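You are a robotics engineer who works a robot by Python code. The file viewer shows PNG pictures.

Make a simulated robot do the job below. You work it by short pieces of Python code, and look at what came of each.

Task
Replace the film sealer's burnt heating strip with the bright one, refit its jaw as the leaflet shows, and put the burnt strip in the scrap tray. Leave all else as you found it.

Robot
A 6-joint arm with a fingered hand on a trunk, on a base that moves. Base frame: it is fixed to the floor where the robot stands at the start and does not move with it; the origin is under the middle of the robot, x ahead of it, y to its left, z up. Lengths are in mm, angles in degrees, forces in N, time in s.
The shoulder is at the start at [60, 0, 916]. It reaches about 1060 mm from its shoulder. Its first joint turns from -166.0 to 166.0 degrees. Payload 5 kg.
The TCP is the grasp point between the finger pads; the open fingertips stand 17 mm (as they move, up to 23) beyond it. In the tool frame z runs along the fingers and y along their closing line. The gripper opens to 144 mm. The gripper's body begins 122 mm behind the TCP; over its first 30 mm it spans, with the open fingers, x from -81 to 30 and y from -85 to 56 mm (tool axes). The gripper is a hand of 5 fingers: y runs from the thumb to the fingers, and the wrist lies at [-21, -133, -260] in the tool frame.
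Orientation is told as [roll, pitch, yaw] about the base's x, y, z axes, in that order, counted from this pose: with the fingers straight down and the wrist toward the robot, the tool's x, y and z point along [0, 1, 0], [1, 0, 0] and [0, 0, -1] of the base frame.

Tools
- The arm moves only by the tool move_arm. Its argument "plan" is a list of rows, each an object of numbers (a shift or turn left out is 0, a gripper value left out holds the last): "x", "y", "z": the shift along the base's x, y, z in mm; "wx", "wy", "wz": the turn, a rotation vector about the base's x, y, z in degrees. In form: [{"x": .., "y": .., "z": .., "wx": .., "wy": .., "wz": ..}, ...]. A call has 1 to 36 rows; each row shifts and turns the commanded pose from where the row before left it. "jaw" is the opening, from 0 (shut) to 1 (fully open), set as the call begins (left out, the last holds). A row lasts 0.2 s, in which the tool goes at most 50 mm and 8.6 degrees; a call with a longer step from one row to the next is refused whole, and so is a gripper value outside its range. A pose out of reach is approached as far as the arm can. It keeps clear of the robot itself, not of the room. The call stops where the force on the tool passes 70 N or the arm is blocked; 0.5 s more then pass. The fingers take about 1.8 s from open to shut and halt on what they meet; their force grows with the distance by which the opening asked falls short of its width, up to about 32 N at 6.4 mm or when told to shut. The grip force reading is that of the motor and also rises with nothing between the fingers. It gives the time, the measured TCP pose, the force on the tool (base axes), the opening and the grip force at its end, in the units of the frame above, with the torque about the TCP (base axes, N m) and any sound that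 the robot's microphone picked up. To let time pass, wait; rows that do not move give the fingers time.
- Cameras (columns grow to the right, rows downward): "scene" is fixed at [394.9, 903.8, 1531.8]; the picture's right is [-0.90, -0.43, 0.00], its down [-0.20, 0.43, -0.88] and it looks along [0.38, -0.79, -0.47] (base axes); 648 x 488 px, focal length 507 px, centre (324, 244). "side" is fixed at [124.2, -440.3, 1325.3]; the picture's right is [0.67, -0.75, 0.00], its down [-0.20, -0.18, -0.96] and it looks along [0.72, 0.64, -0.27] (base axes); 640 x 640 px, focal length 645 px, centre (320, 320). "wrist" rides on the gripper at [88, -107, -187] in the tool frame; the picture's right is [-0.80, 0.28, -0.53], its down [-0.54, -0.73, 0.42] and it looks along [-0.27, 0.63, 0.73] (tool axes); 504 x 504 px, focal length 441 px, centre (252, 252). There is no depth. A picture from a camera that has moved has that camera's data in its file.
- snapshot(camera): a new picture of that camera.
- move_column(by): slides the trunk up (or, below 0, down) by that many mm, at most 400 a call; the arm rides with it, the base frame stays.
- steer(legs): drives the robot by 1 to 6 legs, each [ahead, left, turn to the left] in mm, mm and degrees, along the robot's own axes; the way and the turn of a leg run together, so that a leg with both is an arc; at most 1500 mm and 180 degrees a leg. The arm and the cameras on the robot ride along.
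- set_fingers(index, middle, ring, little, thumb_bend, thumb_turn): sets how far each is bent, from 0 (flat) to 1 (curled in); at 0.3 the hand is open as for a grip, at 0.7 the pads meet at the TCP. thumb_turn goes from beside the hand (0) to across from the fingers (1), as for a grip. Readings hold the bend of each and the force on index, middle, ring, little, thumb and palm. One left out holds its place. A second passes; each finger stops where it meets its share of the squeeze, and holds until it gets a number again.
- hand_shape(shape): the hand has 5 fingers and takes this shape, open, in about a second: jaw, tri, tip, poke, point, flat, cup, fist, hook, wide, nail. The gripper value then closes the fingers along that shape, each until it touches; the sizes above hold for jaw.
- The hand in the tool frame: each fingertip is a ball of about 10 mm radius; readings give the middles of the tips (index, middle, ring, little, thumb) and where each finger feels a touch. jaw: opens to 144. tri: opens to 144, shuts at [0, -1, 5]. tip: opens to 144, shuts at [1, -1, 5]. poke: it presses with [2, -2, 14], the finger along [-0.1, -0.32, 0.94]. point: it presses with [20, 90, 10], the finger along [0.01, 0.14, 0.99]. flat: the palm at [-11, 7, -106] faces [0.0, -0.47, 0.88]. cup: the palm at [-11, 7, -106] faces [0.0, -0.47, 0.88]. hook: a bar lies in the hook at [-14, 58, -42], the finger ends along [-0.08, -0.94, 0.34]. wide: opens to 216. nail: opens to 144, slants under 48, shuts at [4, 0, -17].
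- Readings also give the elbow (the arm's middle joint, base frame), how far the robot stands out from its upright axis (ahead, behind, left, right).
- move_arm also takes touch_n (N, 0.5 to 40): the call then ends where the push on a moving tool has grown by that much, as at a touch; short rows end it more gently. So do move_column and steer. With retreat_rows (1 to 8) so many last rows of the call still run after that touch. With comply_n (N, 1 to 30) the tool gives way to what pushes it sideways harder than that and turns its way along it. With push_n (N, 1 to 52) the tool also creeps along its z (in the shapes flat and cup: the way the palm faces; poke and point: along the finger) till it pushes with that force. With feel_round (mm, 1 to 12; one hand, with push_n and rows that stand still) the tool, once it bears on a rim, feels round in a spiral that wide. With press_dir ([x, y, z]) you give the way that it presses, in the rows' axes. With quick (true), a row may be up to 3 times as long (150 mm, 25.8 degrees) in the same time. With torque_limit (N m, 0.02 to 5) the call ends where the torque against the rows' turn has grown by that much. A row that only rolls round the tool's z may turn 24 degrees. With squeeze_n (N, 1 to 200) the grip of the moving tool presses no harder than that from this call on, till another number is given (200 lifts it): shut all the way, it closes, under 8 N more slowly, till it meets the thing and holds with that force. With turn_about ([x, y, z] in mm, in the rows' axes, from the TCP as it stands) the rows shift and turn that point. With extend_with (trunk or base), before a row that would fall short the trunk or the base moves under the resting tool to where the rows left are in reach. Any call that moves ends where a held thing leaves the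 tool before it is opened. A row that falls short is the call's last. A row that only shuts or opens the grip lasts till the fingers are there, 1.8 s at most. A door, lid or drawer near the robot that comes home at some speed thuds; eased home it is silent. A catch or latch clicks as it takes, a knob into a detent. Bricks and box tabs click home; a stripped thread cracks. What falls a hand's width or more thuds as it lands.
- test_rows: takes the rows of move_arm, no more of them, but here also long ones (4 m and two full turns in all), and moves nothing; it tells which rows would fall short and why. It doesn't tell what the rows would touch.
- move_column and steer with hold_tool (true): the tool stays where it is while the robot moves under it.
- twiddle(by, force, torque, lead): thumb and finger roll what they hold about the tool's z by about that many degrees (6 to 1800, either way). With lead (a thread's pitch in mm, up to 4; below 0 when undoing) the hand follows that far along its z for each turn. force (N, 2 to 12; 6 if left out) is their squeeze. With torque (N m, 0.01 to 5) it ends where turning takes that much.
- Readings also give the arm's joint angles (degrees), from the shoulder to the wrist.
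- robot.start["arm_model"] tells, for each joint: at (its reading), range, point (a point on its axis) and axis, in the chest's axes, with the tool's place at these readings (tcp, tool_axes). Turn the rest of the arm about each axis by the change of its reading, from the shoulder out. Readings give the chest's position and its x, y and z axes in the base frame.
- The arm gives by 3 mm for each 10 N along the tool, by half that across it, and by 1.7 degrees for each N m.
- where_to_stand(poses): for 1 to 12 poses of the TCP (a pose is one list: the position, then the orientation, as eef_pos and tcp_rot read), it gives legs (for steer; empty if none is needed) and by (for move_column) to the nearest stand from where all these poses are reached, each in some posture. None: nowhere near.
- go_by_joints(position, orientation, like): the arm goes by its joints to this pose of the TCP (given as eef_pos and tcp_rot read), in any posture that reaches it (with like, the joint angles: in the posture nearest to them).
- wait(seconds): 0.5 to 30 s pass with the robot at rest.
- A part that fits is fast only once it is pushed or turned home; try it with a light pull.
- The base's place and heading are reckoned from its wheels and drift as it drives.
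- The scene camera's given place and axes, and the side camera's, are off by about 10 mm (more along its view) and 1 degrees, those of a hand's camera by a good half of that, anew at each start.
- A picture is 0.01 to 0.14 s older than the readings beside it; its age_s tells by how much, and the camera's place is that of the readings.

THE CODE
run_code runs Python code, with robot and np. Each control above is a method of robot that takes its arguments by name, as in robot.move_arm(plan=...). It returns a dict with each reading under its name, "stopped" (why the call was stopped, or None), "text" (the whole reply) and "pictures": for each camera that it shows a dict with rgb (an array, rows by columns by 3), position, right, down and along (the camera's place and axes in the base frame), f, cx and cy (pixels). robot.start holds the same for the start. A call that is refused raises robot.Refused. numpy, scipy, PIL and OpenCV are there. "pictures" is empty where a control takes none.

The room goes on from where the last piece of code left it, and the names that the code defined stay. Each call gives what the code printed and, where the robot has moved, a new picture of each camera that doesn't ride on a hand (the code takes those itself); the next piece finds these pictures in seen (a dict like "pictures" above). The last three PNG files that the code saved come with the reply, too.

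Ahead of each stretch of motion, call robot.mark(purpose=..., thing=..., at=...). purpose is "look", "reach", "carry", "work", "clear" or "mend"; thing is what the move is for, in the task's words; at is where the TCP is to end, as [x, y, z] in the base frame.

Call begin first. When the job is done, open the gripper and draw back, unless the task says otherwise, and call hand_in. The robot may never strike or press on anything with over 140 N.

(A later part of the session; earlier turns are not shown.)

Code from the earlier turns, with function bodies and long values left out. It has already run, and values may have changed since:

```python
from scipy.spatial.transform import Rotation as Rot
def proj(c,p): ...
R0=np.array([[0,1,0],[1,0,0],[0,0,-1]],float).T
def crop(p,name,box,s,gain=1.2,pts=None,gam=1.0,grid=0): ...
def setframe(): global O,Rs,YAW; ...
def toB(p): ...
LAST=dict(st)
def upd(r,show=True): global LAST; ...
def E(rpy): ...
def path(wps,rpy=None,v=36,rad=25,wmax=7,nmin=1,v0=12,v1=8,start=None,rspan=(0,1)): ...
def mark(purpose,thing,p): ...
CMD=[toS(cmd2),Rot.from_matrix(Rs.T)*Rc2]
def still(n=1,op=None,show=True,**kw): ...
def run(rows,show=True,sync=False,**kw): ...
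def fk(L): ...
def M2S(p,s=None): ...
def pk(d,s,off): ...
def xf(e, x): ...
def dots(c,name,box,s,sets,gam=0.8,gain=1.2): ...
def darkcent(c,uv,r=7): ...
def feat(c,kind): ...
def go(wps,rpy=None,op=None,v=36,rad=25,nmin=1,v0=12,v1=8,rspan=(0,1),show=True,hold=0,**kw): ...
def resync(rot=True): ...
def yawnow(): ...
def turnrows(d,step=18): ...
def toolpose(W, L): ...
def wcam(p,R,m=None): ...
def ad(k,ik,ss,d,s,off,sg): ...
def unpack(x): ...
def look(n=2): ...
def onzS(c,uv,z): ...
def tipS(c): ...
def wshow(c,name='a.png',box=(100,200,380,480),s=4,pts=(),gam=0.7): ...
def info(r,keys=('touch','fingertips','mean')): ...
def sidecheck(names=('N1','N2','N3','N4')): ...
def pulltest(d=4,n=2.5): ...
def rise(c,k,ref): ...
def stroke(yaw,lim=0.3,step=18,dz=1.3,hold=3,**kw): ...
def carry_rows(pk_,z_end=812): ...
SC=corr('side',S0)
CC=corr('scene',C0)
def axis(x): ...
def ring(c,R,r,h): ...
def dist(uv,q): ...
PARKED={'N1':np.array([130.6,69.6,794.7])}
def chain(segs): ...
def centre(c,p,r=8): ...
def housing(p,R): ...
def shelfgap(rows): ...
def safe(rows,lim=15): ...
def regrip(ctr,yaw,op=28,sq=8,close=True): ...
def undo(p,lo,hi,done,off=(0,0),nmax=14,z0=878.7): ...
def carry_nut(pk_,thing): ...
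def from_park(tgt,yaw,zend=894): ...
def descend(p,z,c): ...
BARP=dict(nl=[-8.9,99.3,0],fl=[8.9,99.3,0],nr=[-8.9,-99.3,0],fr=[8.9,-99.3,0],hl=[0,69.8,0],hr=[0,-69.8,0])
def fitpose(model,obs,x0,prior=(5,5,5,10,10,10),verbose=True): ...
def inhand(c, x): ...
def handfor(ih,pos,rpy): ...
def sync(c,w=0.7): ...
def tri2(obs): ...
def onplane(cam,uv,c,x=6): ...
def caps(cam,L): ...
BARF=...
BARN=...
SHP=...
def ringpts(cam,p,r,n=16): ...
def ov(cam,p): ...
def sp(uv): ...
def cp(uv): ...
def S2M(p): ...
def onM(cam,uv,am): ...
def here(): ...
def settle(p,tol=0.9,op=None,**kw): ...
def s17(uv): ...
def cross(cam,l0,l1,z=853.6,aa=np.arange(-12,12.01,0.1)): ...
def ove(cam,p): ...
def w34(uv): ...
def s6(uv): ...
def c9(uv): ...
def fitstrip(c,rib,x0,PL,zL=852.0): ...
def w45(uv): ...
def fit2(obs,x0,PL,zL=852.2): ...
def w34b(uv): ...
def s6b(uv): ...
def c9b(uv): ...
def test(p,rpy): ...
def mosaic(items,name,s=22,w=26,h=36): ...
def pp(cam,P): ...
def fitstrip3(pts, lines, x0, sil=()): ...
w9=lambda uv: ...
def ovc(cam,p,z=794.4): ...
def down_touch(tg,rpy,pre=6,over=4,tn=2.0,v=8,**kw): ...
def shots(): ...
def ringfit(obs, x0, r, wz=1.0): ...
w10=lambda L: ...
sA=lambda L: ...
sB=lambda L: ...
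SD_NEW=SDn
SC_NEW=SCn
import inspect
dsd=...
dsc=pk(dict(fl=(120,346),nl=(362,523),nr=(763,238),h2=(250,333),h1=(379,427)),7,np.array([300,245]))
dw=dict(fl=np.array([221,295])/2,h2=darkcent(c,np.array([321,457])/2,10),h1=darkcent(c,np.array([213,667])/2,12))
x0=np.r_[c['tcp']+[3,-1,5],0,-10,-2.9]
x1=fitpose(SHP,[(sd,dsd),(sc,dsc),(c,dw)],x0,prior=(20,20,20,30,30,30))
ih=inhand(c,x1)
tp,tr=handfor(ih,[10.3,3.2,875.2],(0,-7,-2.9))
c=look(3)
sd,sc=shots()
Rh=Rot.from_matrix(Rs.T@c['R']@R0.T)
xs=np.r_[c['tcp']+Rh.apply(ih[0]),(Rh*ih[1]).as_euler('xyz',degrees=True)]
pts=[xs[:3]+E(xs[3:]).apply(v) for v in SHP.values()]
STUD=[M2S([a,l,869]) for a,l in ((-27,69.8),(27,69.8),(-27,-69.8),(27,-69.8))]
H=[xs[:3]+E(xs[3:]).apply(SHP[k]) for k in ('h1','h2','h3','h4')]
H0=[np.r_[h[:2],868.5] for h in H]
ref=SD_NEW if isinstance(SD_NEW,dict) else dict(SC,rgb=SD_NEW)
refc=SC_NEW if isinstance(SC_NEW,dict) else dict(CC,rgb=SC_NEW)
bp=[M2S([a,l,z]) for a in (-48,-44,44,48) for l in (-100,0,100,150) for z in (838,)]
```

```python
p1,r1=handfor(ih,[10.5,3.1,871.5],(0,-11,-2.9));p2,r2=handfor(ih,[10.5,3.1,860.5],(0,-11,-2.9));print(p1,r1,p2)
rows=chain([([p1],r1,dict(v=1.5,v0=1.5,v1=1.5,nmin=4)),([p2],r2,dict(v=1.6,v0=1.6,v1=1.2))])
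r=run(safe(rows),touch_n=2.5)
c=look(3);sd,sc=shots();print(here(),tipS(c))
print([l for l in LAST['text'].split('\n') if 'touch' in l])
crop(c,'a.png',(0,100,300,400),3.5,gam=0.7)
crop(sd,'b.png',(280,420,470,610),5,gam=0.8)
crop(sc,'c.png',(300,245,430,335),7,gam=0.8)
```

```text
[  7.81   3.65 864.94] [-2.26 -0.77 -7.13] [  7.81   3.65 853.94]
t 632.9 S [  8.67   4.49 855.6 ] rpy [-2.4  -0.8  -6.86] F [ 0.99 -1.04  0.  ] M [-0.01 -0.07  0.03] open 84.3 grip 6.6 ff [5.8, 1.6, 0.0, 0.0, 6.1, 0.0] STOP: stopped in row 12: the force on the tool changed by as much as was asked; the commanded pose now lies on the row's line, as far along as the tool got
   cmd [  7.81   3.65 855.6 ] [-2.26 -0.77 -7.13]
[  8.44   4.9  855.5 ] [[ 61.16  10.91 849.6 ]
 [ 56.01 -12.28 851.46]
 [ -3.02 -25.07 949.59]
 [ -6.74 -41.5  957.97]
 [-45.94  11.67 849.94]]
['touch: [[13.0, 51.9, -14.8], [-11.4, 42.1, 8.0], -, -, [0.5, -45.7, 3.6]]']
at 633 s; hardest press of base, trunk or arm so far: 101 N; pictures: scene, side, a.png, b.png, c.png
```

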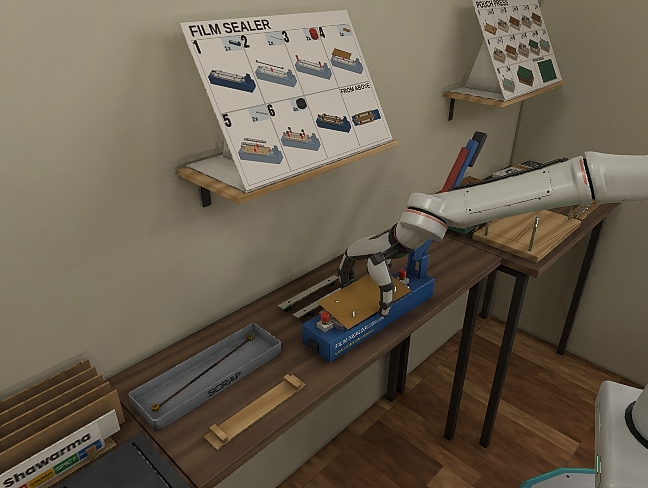

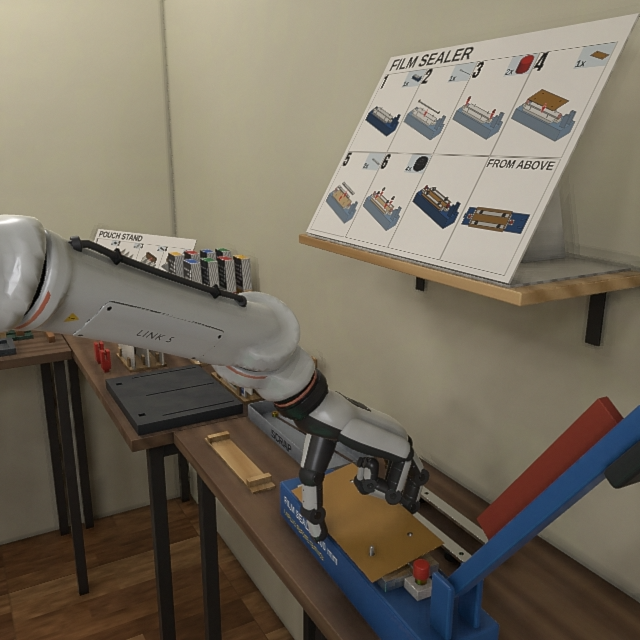

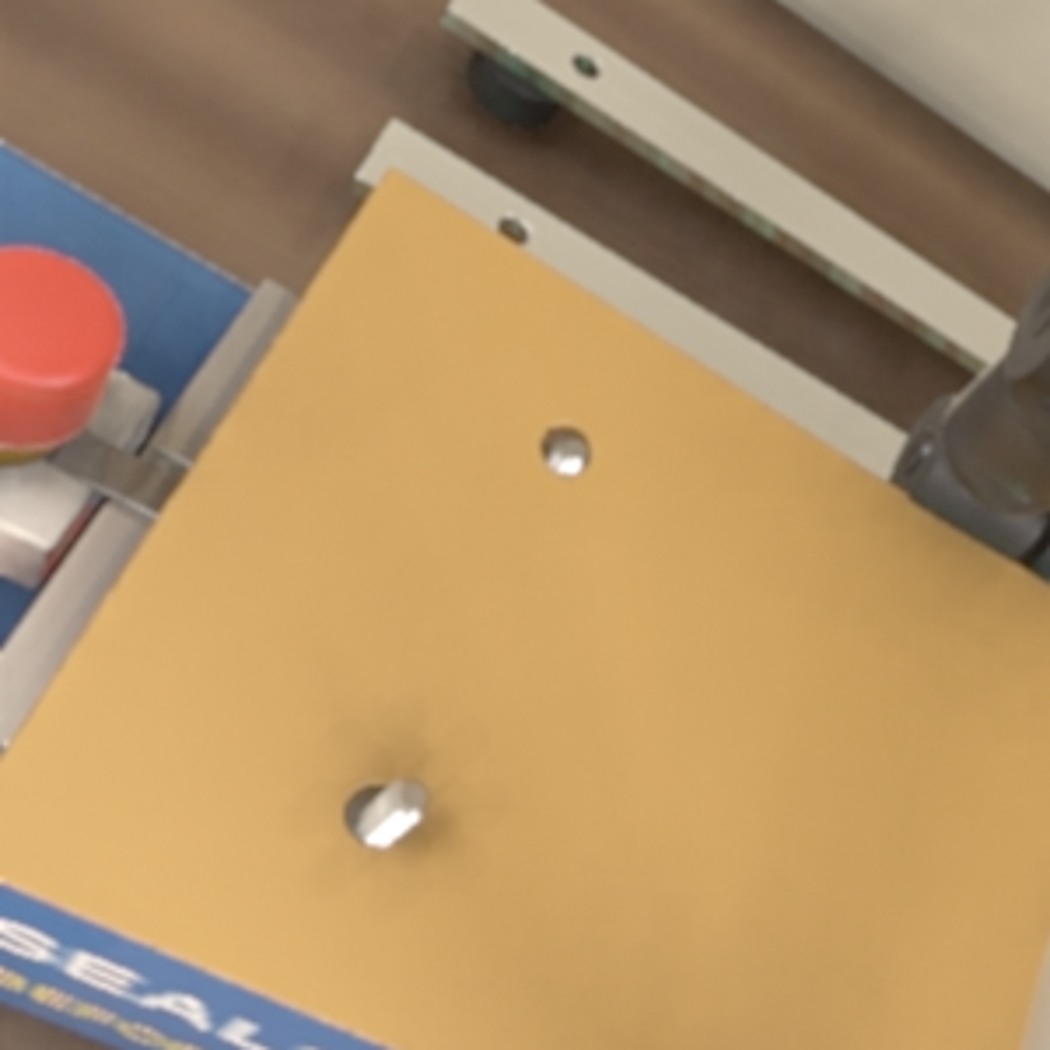

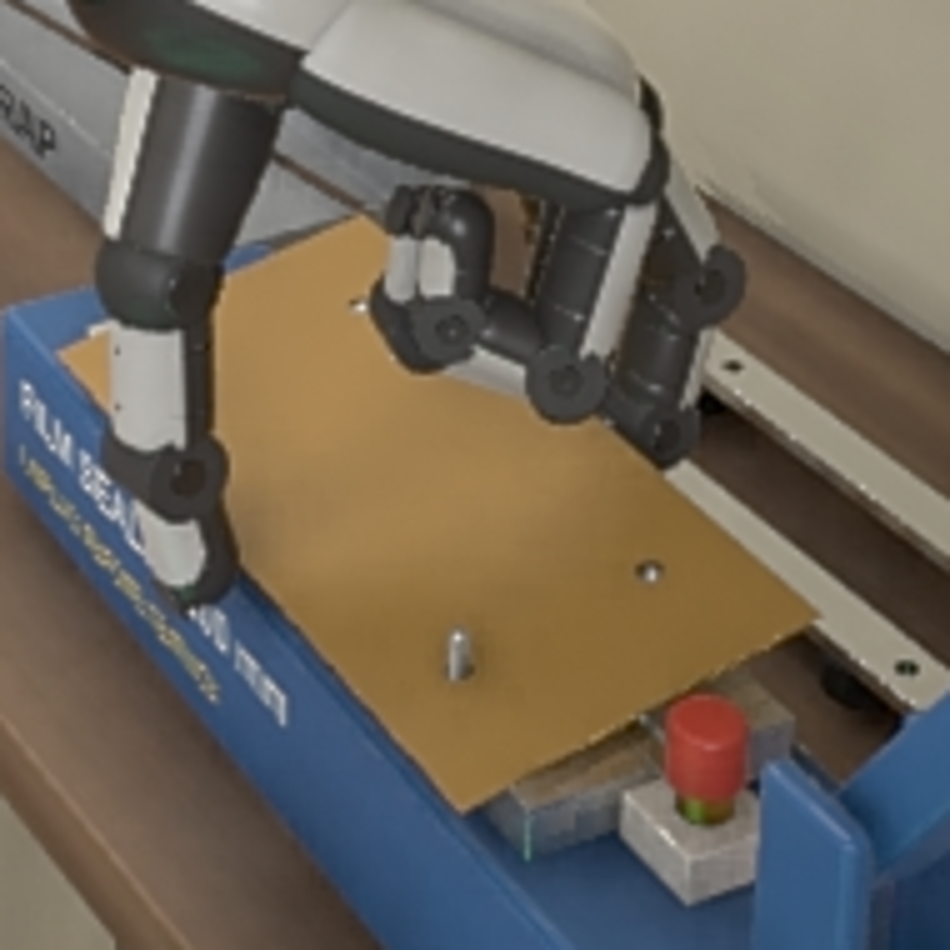

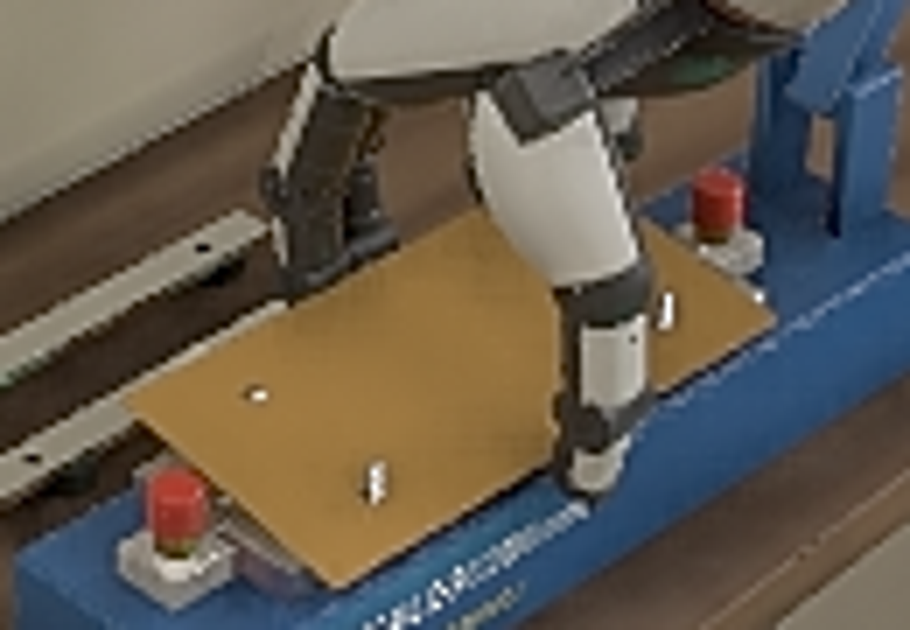

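```python
mark('clear','cover sheet',[8,4,856])
r=still(3,op=118)
c=look(3);sd,sc=shots();print(here(),tipS(c))
crop(c,'a.png',(0,100,330,504),2.6,gam=0.7)
crop(sd,'b.png',(280,420,470,610),5,gam=0.8)
crop(sc,'c.png',(300,245,430,335),7,gam=0.8)
```

```text
t 634.6 S [  8.45   4.52 855.5 ] rpy [-2.3  -0.6  -6.86] F [ 0.1 -0.6 -0.1] M [0.02 0.06 0.  ] open 119.3 grip 0.1 ff [0.0, 0.0, 0.0, 0.0, 0.0, 0.0] STOP: None
   cmd [  7.81   3.65 855.6 ] [-2.26 -0.77 -7.13]
[  8.24   4.94 855.4 ] [[ 77.83   9.61 849.05]
 [ 74.96 -15.46 851.38]
 [ -6.7  -25.43 935.85]
 [-10.99 -41.66 945.21]
 [-62.57  14.05 849.58]]
at 635 s; hardest press of base, trunk or arm so far: 101 N; pictures: scene, side, a.png, b.png, c.png
```

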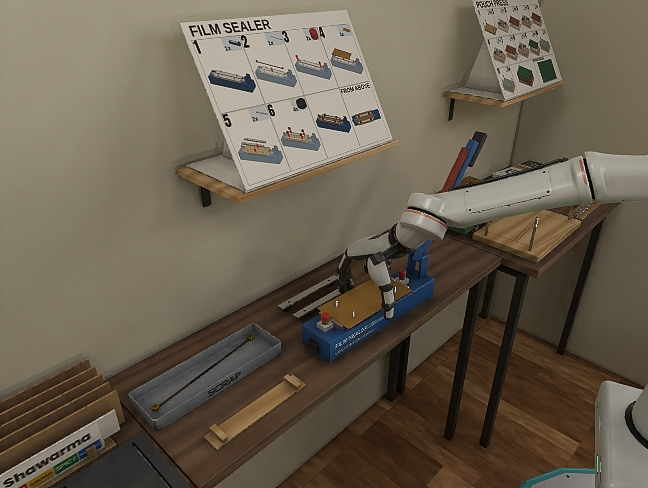

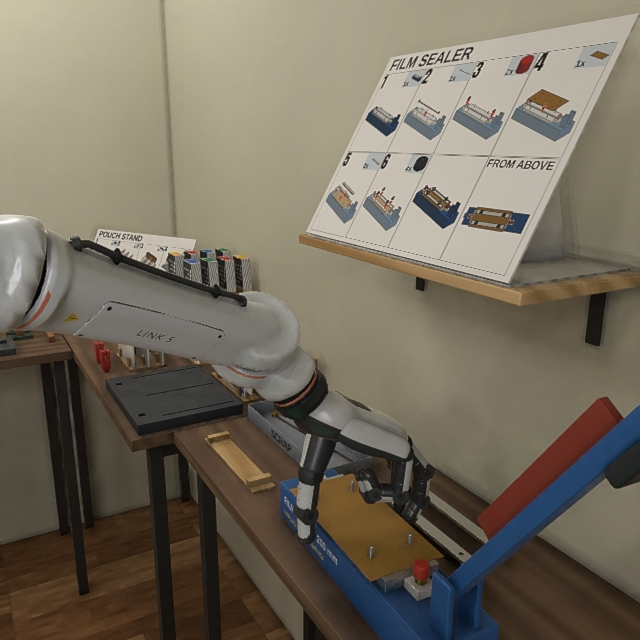

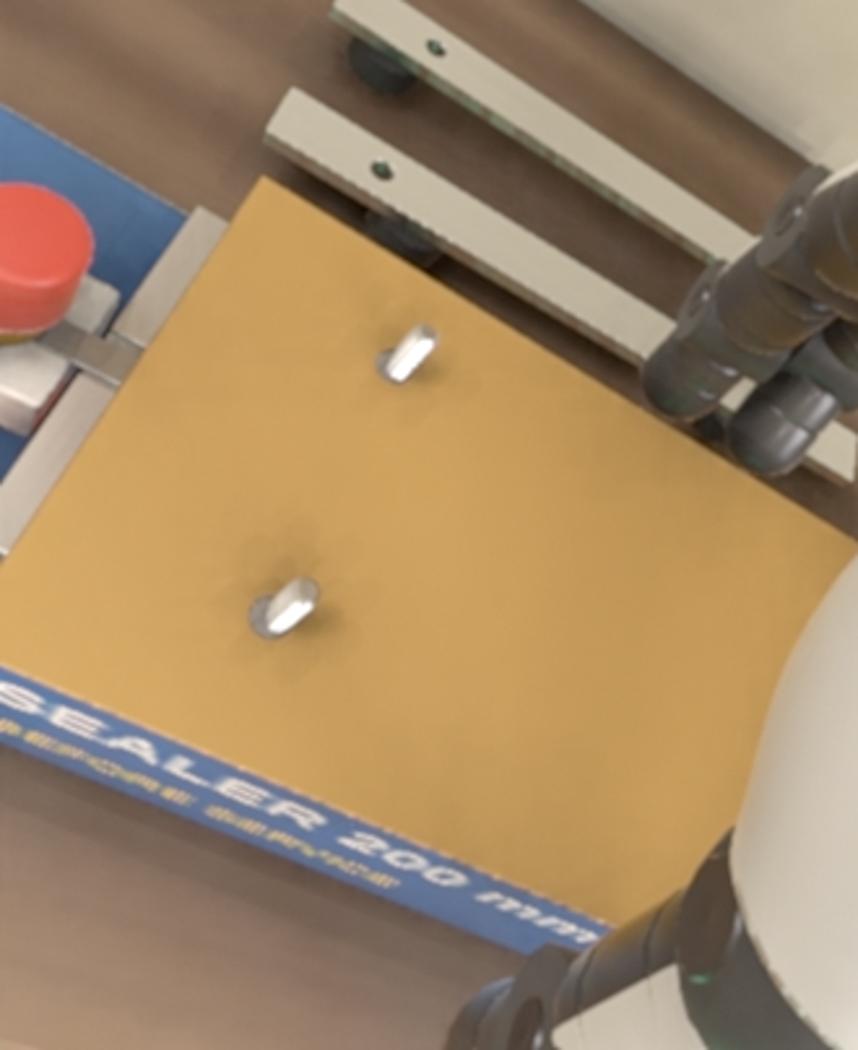

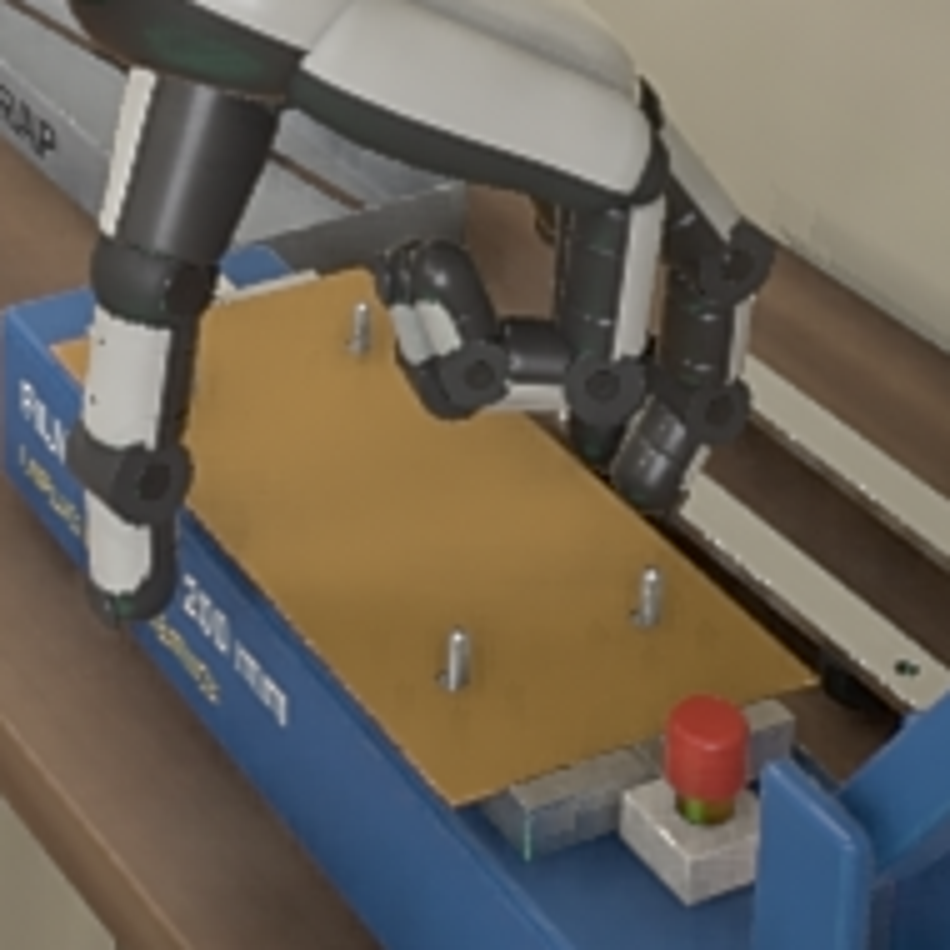

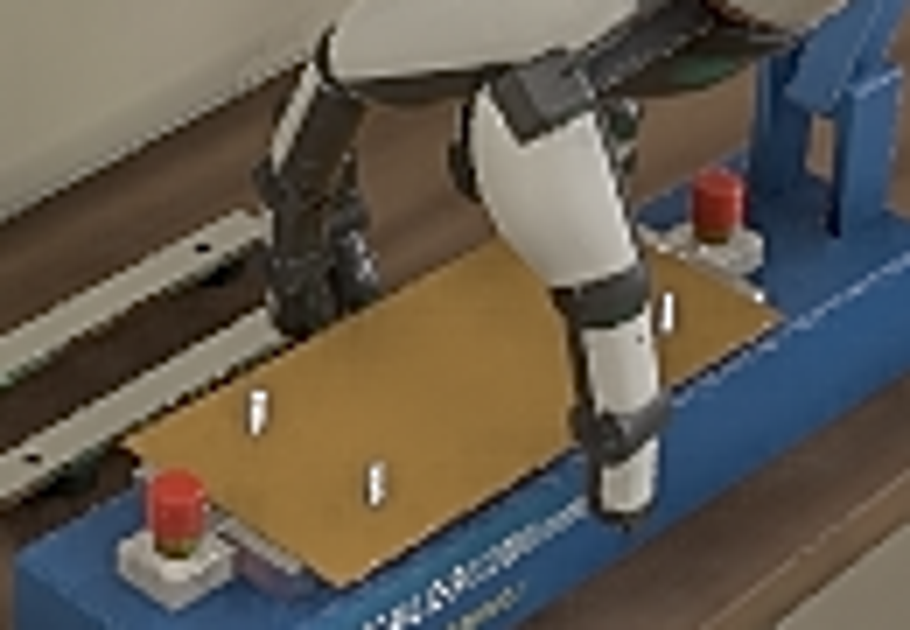

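```python
SD_SH,SC_SH=sd,sc
print(BARN,BARF)
def bpts(x): 
    x=np.array(x,float)
    R=E(x[3:6]) if len(x)==6 else E((0,0,x[3]))
    return [x[:3]+R.apply(v) for v in BARP.values()]
pts=bpts(BARN)+bpts(BARF)
crop(c,'a.png',(80,80,200,200),8,gam=0.7,pts=[proj(c,toB(p)) for p in pts])
crop(sd,'b.png',(400,470,500,580),8,gam=0.8,pts=[proj(sd,toB(p)) for p in pts])
crop(sc,'c.png',(270,270,345,325),12,gam=0.8,pts=[proj(sc,toB(p)) for p in pts])
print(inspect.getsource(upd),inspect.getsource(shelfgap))
```

```text
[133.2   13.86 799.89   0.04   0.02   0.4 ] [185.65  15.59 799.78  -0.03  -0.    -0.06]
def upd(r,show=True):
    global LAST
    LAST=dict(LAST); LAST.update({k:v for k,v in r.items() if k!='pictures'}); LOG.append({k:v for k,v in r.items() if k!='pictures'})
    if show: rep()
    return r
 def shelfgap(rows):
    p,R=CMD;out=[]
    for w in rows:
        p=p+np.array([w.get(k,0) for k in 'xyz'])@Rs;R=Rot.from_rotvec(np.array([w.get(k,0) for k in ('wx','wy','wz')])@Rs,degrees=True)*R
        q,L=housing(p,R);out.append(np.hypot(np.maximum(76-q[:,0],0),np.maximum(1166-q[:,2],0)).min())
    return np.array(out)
at 635 s; hardest press of base, trunk or arm so far: 101 N; pictures: a.png, b.png, c.png
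```

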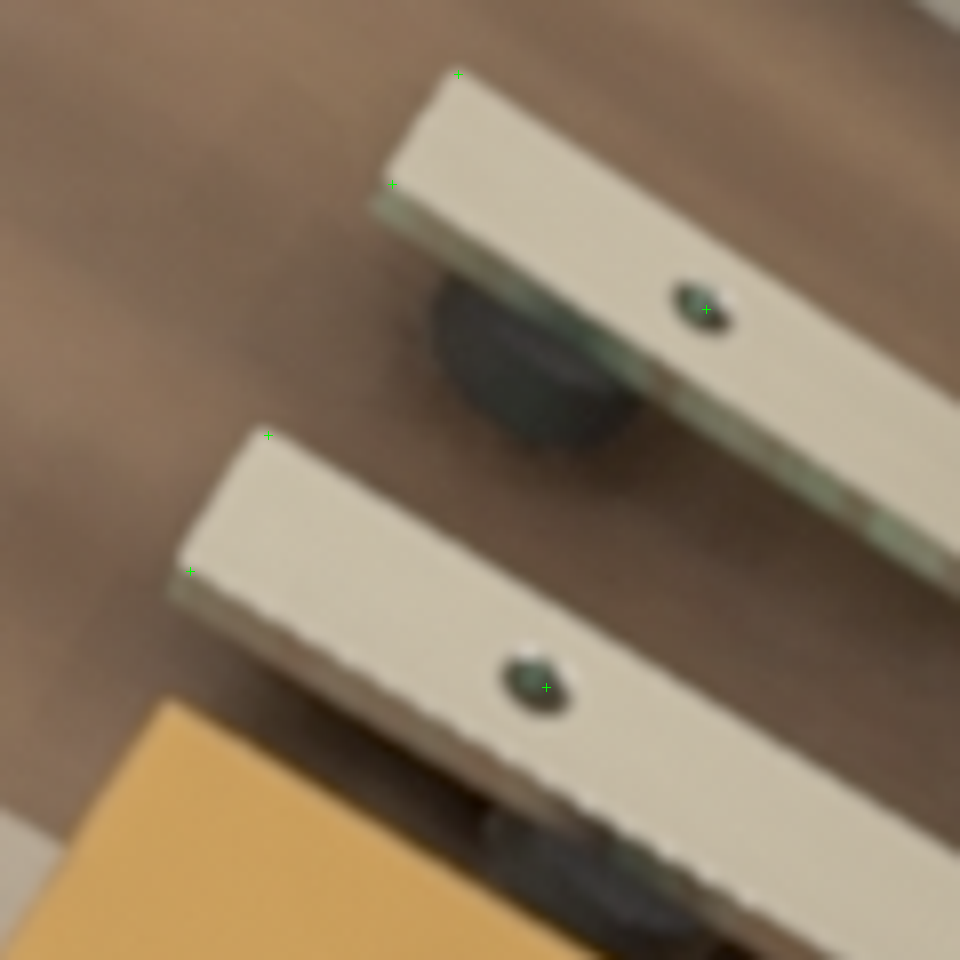

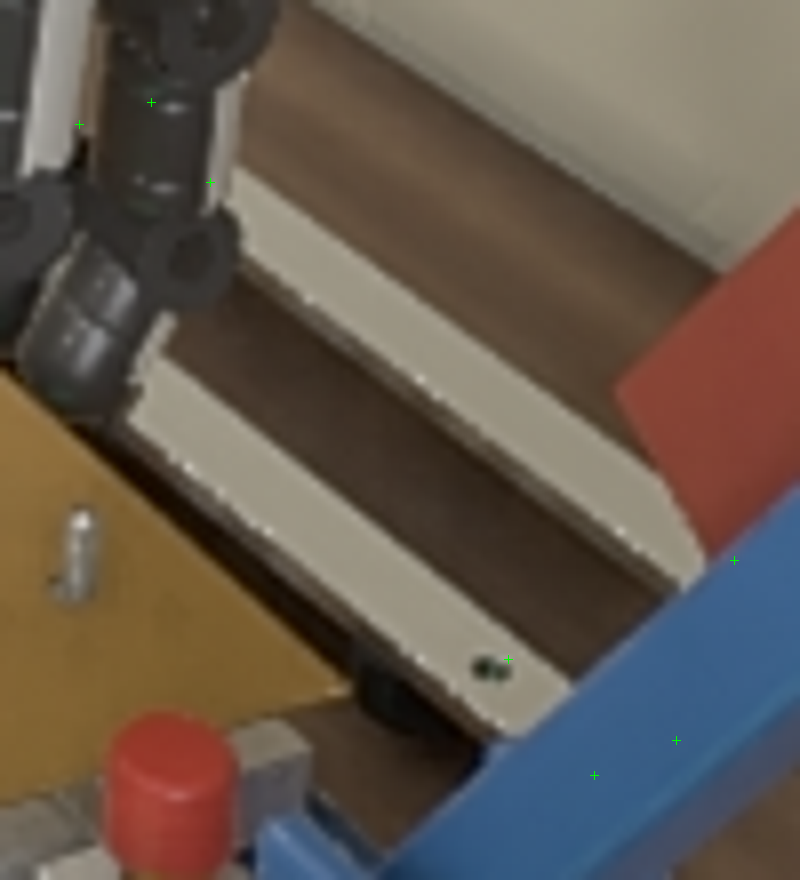

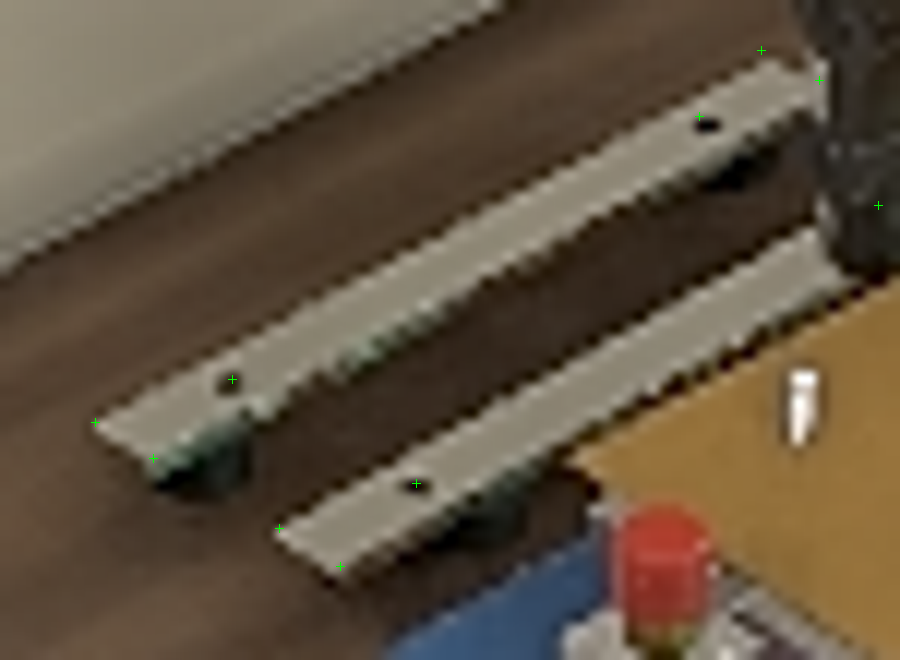

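```python
wN=pk(dict(fl=(264,424),nl=(176,562),hl=(537,684)),8,np.array([80,80]));wF=pk(dict(fl=(459,66),nl=(381,176),hl=(703,307)),8,np.array([80,80]))
sN=pk(dict(hr=(491,669)),8,np.array([400,470]))
cN=pk(dict(fl=(273,532),nl=(338,575),hl=(415,486)),12,np.array([270,270]));cF=pk(dict(fl=(92,426),nl=(152,465),hl=(229,383),hr=(706,125),fr=(772,58)),12,np.array([270,270]))
xN=fitpose(BARP,[(c,wN),(sd,sN),(sc,cN)],BARN,prior=(5,5,0.3,0.05,0.2,5))
xF=fitpose(BARP,[(c,wF),(sc,cF)],BARF,prior=(5,5,0.3,0.05,0.2,5))
for x in (xN,xF):
    for k in PARKED: 
        q=E(x[3:]).inv().apply(np.r_[np.array(PARKED[k])[:2],x[2]]-x[:3]);print(k,q.round(1))
pts=bpts(xN)+bpts(xF)
edge=[x[:3]+E(x[3:]).apply([s*8.9,l,0]) for x in (xN,xF) for s in (-1,1) for l in range(-90,100,20)]
crop(c,'a.png',(80,80,380,330),3.4,gam=0.7,pts=[proj(c,toB(p)) for p in pts+edge])
crop(sd,'b.png',(400,470,500,580),8,gam=0.8,pts=[proj(sd,toB(p)) for p in pts+edge])
```

```text
pose [131.54  14.8  799.72   0.05  -0.01  -0.88] res [-0.2  0.5  0.5 -0.1 -0.1 -0.  -0.2 -0.7  0.1 -0.2 -0.3 -0.5 -0.1  0.1]
pose [184.05  16.27 799.75  -0.03  -0.03  -1.29] res [-0.4  0.3  0.7 -0.1 -0.4 -0.1  0.  -0.3 -0.3 -0.5  0.1 -0.1  0.1 -0.1  0.  -0. ]
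N1 [-1.8 54.8 -0. ]
N2 [51.  80.7 -0.1]
N3 [ -0.7 -55.8   0. ]
N4 [ 55.7 -79.4   0.1]
N1 [-54.6  52.1   0.1]
N2 [-2.  78.4  0. ]
N3 [-52.8 -58.4  -0. ]
N4 [  3.8 -81.7  -0. ]
at 635 s; hardest press of base, trunk or arm so far: 101 N; pictures: a.png, b.png
```

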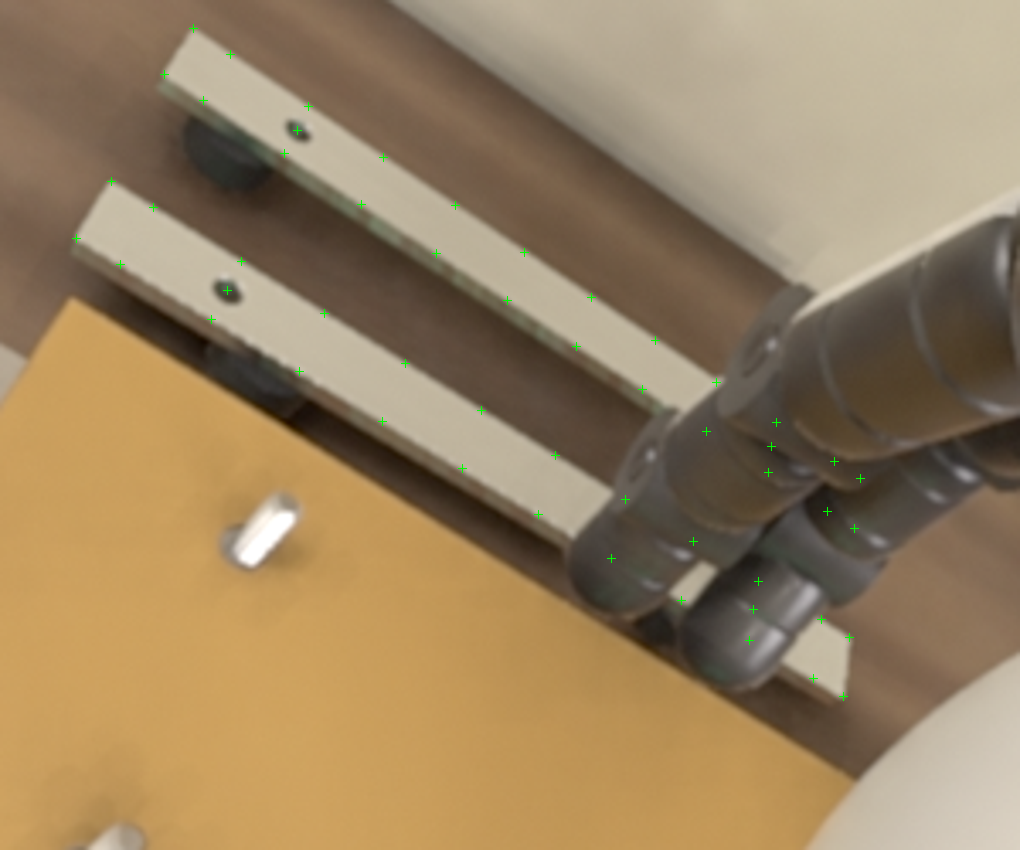

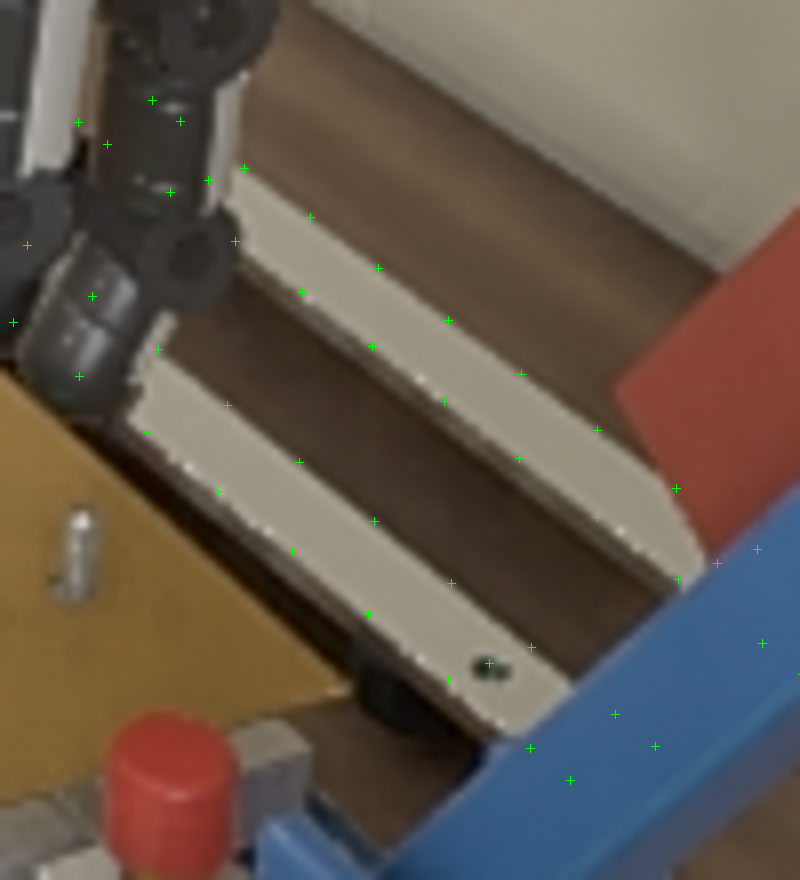

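```python
BARN,BARF=xN,xF
mark('clear','cover sheet',[45,7,901])
r=go([[8.2,4,888],[45,7,901]],(1,0,-5.3),v=20,rad=14,v0=8,v1=10,rspan=(0.4,1))
tg=np.array([185.4,17.8,790.6])
mark('reach','front clamp bar',tg)
upd(robot.hand_shape(shape='nail'))
rows=path([[124,13,893],[150,16,852],[tg[0],tg[1],822],[tg[0],tg[1],809]],(3,0,-5.3),v=26,rad=18,v0=12,v1=6,start=tuple(CMD))
print(len(rows),shelfgap(rows).min())
r=run(safe(rows),jaw=27/144)
c=look(3);print(here(),tipS(c))
edge=[x[:3]+E(x[3:]).apply([s*8.9,l,0]) for x in (xN,xF) for s in (-1,1) for l in range(-90,100,20)]
wshow(c,'a.png',(60,150,380,470),3,pts=edge+bpts(xF))
```

```text
t 636.0 S [ 43.65   7.87 899.7 ] rpy [ 0.9   0.2  -5.06] F [-0.03 -0.54 -0.3 ] M [-0.03  0.03 -0.01] open 119.3 grip 0.0 ff [0.0, 0.0, 0.0, 0.0, 0.0, 0.0] STOP: None
   cmd [ 45.   7. 901.] [ 1.   0.  -5.3]
t 636.9 S [ 43.62   7.64 899.8 ] rpy [ 1.    0.   -5.06] F [-0.06 -0.13 -0.3 ] M [ 0.04  0.01 -0.01] open 131.6 grip 0.0 ff [0.0, 0.0, 0.1, 0.0, 0.0, 0.1] STOP: None
10 22.428884852768018
t 639.5 S [183.85  19.34 809.3 ] rpy [ 2.8  -0.1  -5.36] F [-0.41  0.28 -0.4 ] M [-0.03 -0.   -0.01] open 28.4 grip 0.1 ff [0.1, 0.0, 0.0, 0.1, 0.0, 0.0] STOP: None
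   cmd [185.4  17.8 809. ] [ 3.   0.  -5.3]
[183.98  19.23 809.06] [[205.83  19.89 825.82]
 [176.53   3.3  877.17]
 [170.66 -18.46 886.99]
 [166.5  -34.87 895.27]
 [159.7   23.9  827.29]]
at 640 s; hardest press of base, trunk or arm so far: 101 N; pictures: scene, side, a.png
```

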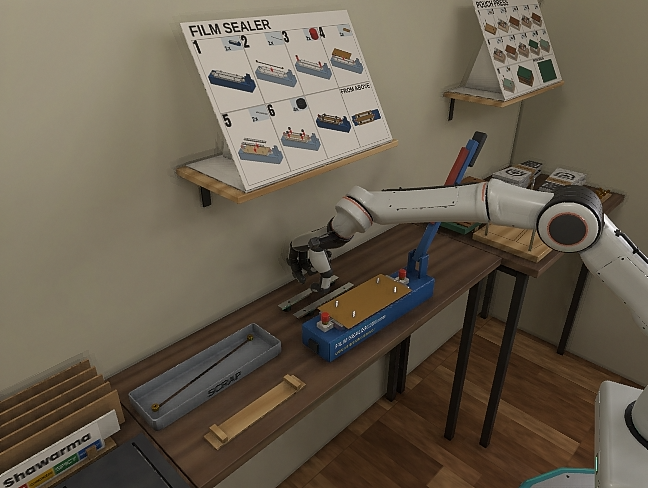

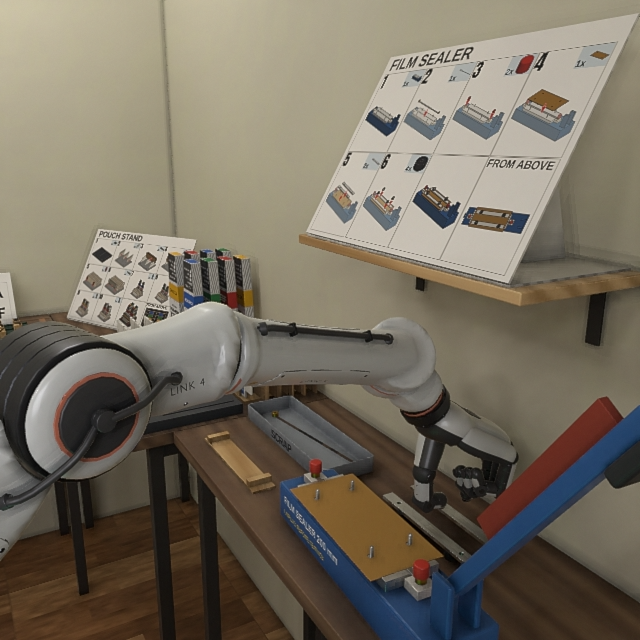

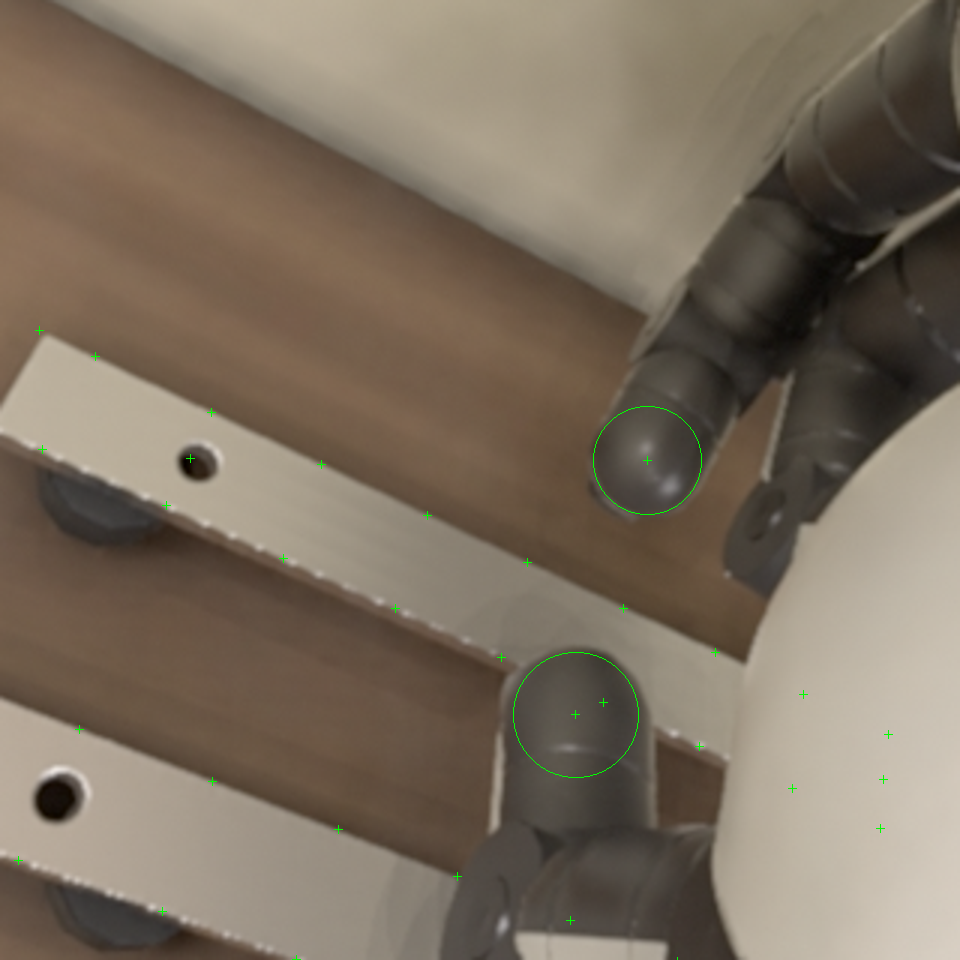

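```python
tg=np.array([185.4,17.0,790.6])
r=go([tg],v=5,v0=4,v1=2.5,touch_n=2)
c=look(3);print(here(),tipS(c))
wshow(c,'a.png',(60,150,380,470),3,pts=edge+bpts(xF))
sd,sc=shots();crop(sd,'b.png',(390,470,480,550),10,gam=0.7)
```

```text
t 640.9 S [184.41  17.42 790.4 ] rpy [ 2.8  -0.1  -5.36] F [-0.19 -0.38 -0.1 ] M [-0.02  0.02  0.01] open 26.5 grip 0.0 ff [0.0, 0.0, 0.0, 0.0, 0.1, 0.0] STOP: None
   cmd [185.4  17.  790.6] [ 3.   0.  -5.3]
[184.27  17.4  790.36] [[207.94  17.89 806.53]
 [175.58   2.84 856.73]
 [169.81 -20.11 866.09]
 [166.77 -37.42 874.24]
 [159.49  21.8  808.38]]
at 641 s; hardest press of base, trunk or arm so far: 101 N; pictures: scene, side, a.png, b.png
```

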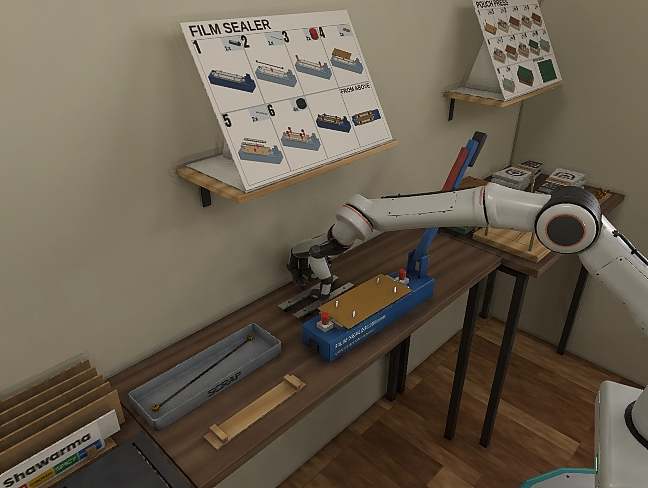

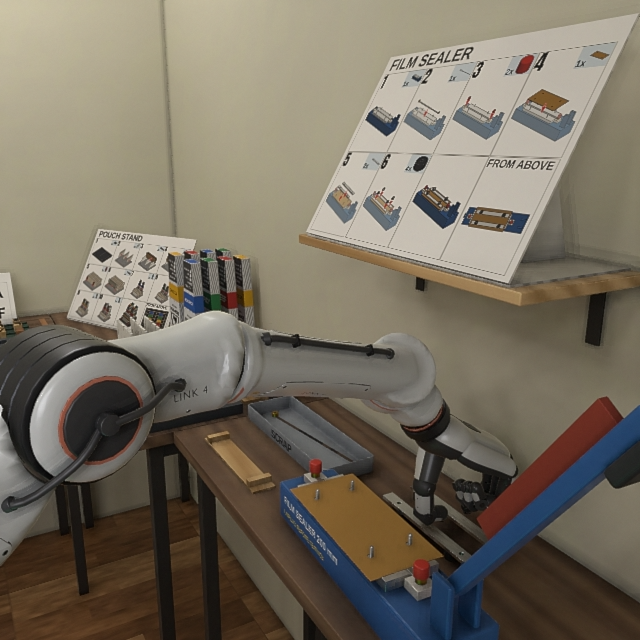

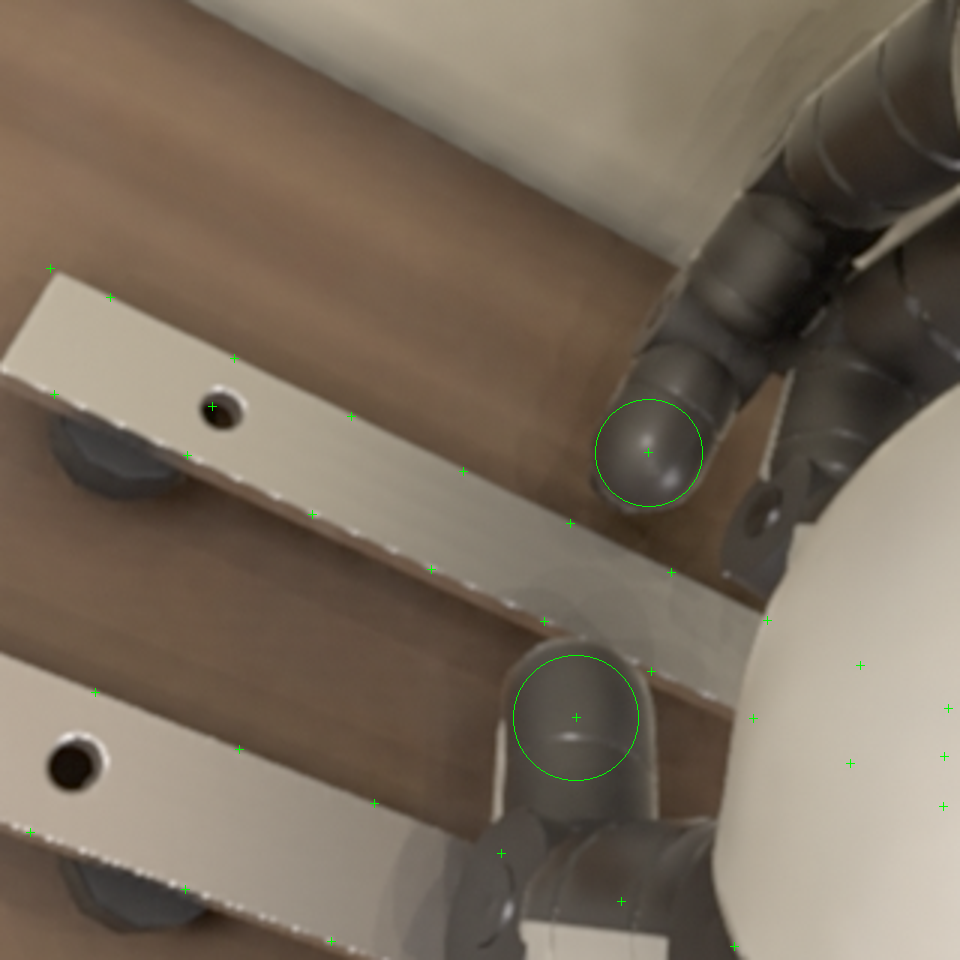

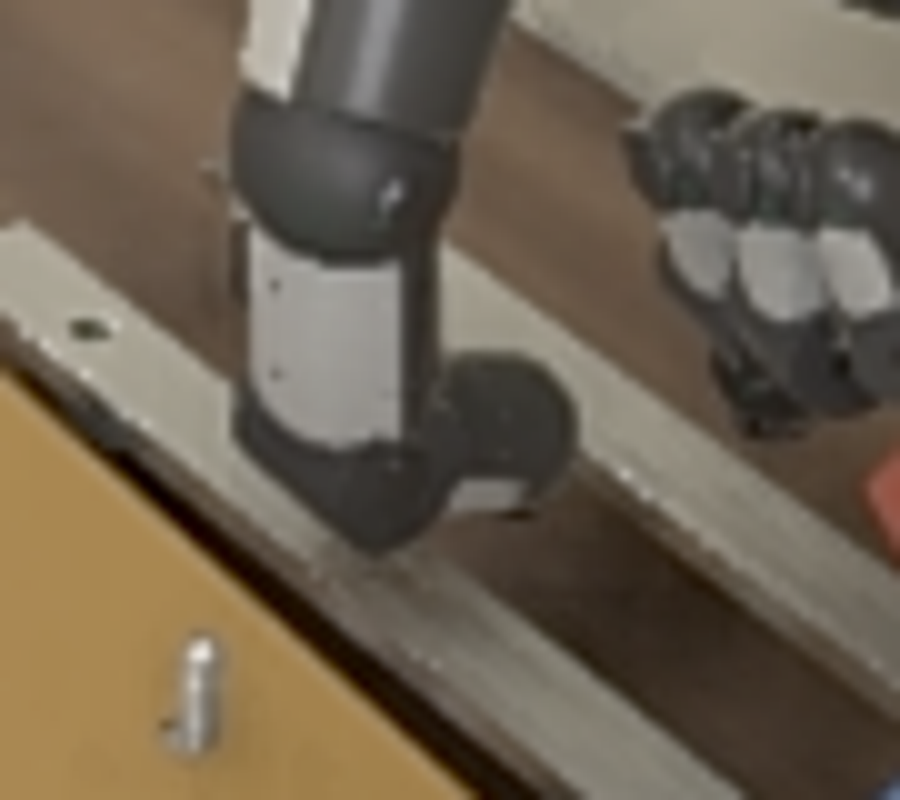

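```python
r=still(2,op=0,squeeze_n=6)
c=look(3);print(here(),tipS(c));print([l for l in LAST['text'].split('\n') if 'touch' in l])
wshow(c,'a.png',(60,150,380,470),3,pts=edge+bpts(xF))
sd,sc=shots();crop(sd,'b.png',(390,470,500,580),8,gam=0.7);crop(sc,'c.png',(270,265,350,325),12,gam=0.8,pts=[proj(sc,toB(p)) for p in bpts(xF)+bpts(xN)])
```

```text
t 642.6 S [184.37  17.51 790.7 ] rpy [ 2.8  -0.1  -5.36] F [-0.51  0.57 -0.1 ] M [0.01 0.03 0.  ] open 9.8 grip 6.2 ff [5.5, 0.0, 0.0, 0.0, 5.5, 0.0] STOP: None
   cmd [185.4  17.  790.6] [ 3.   0.  -5.3]
[184.25  17.5  790.67] [[198.64  20.5  805.9 ]
 [176.98   2.18 867.53]
 [170.53 -20.43 875.5 ]
 [168.96 -37.13 882.68]
 [164.7   21.74 808.12]]
['touch: [[-1.9, 6.6, -6.6], -, -, -, [-2.3, -10.3, -6.6]]']
at 643 s; hardest press of base, trunk or arm so far: 101 N; pictures: scene, side, a.png, b.png, c.png
```

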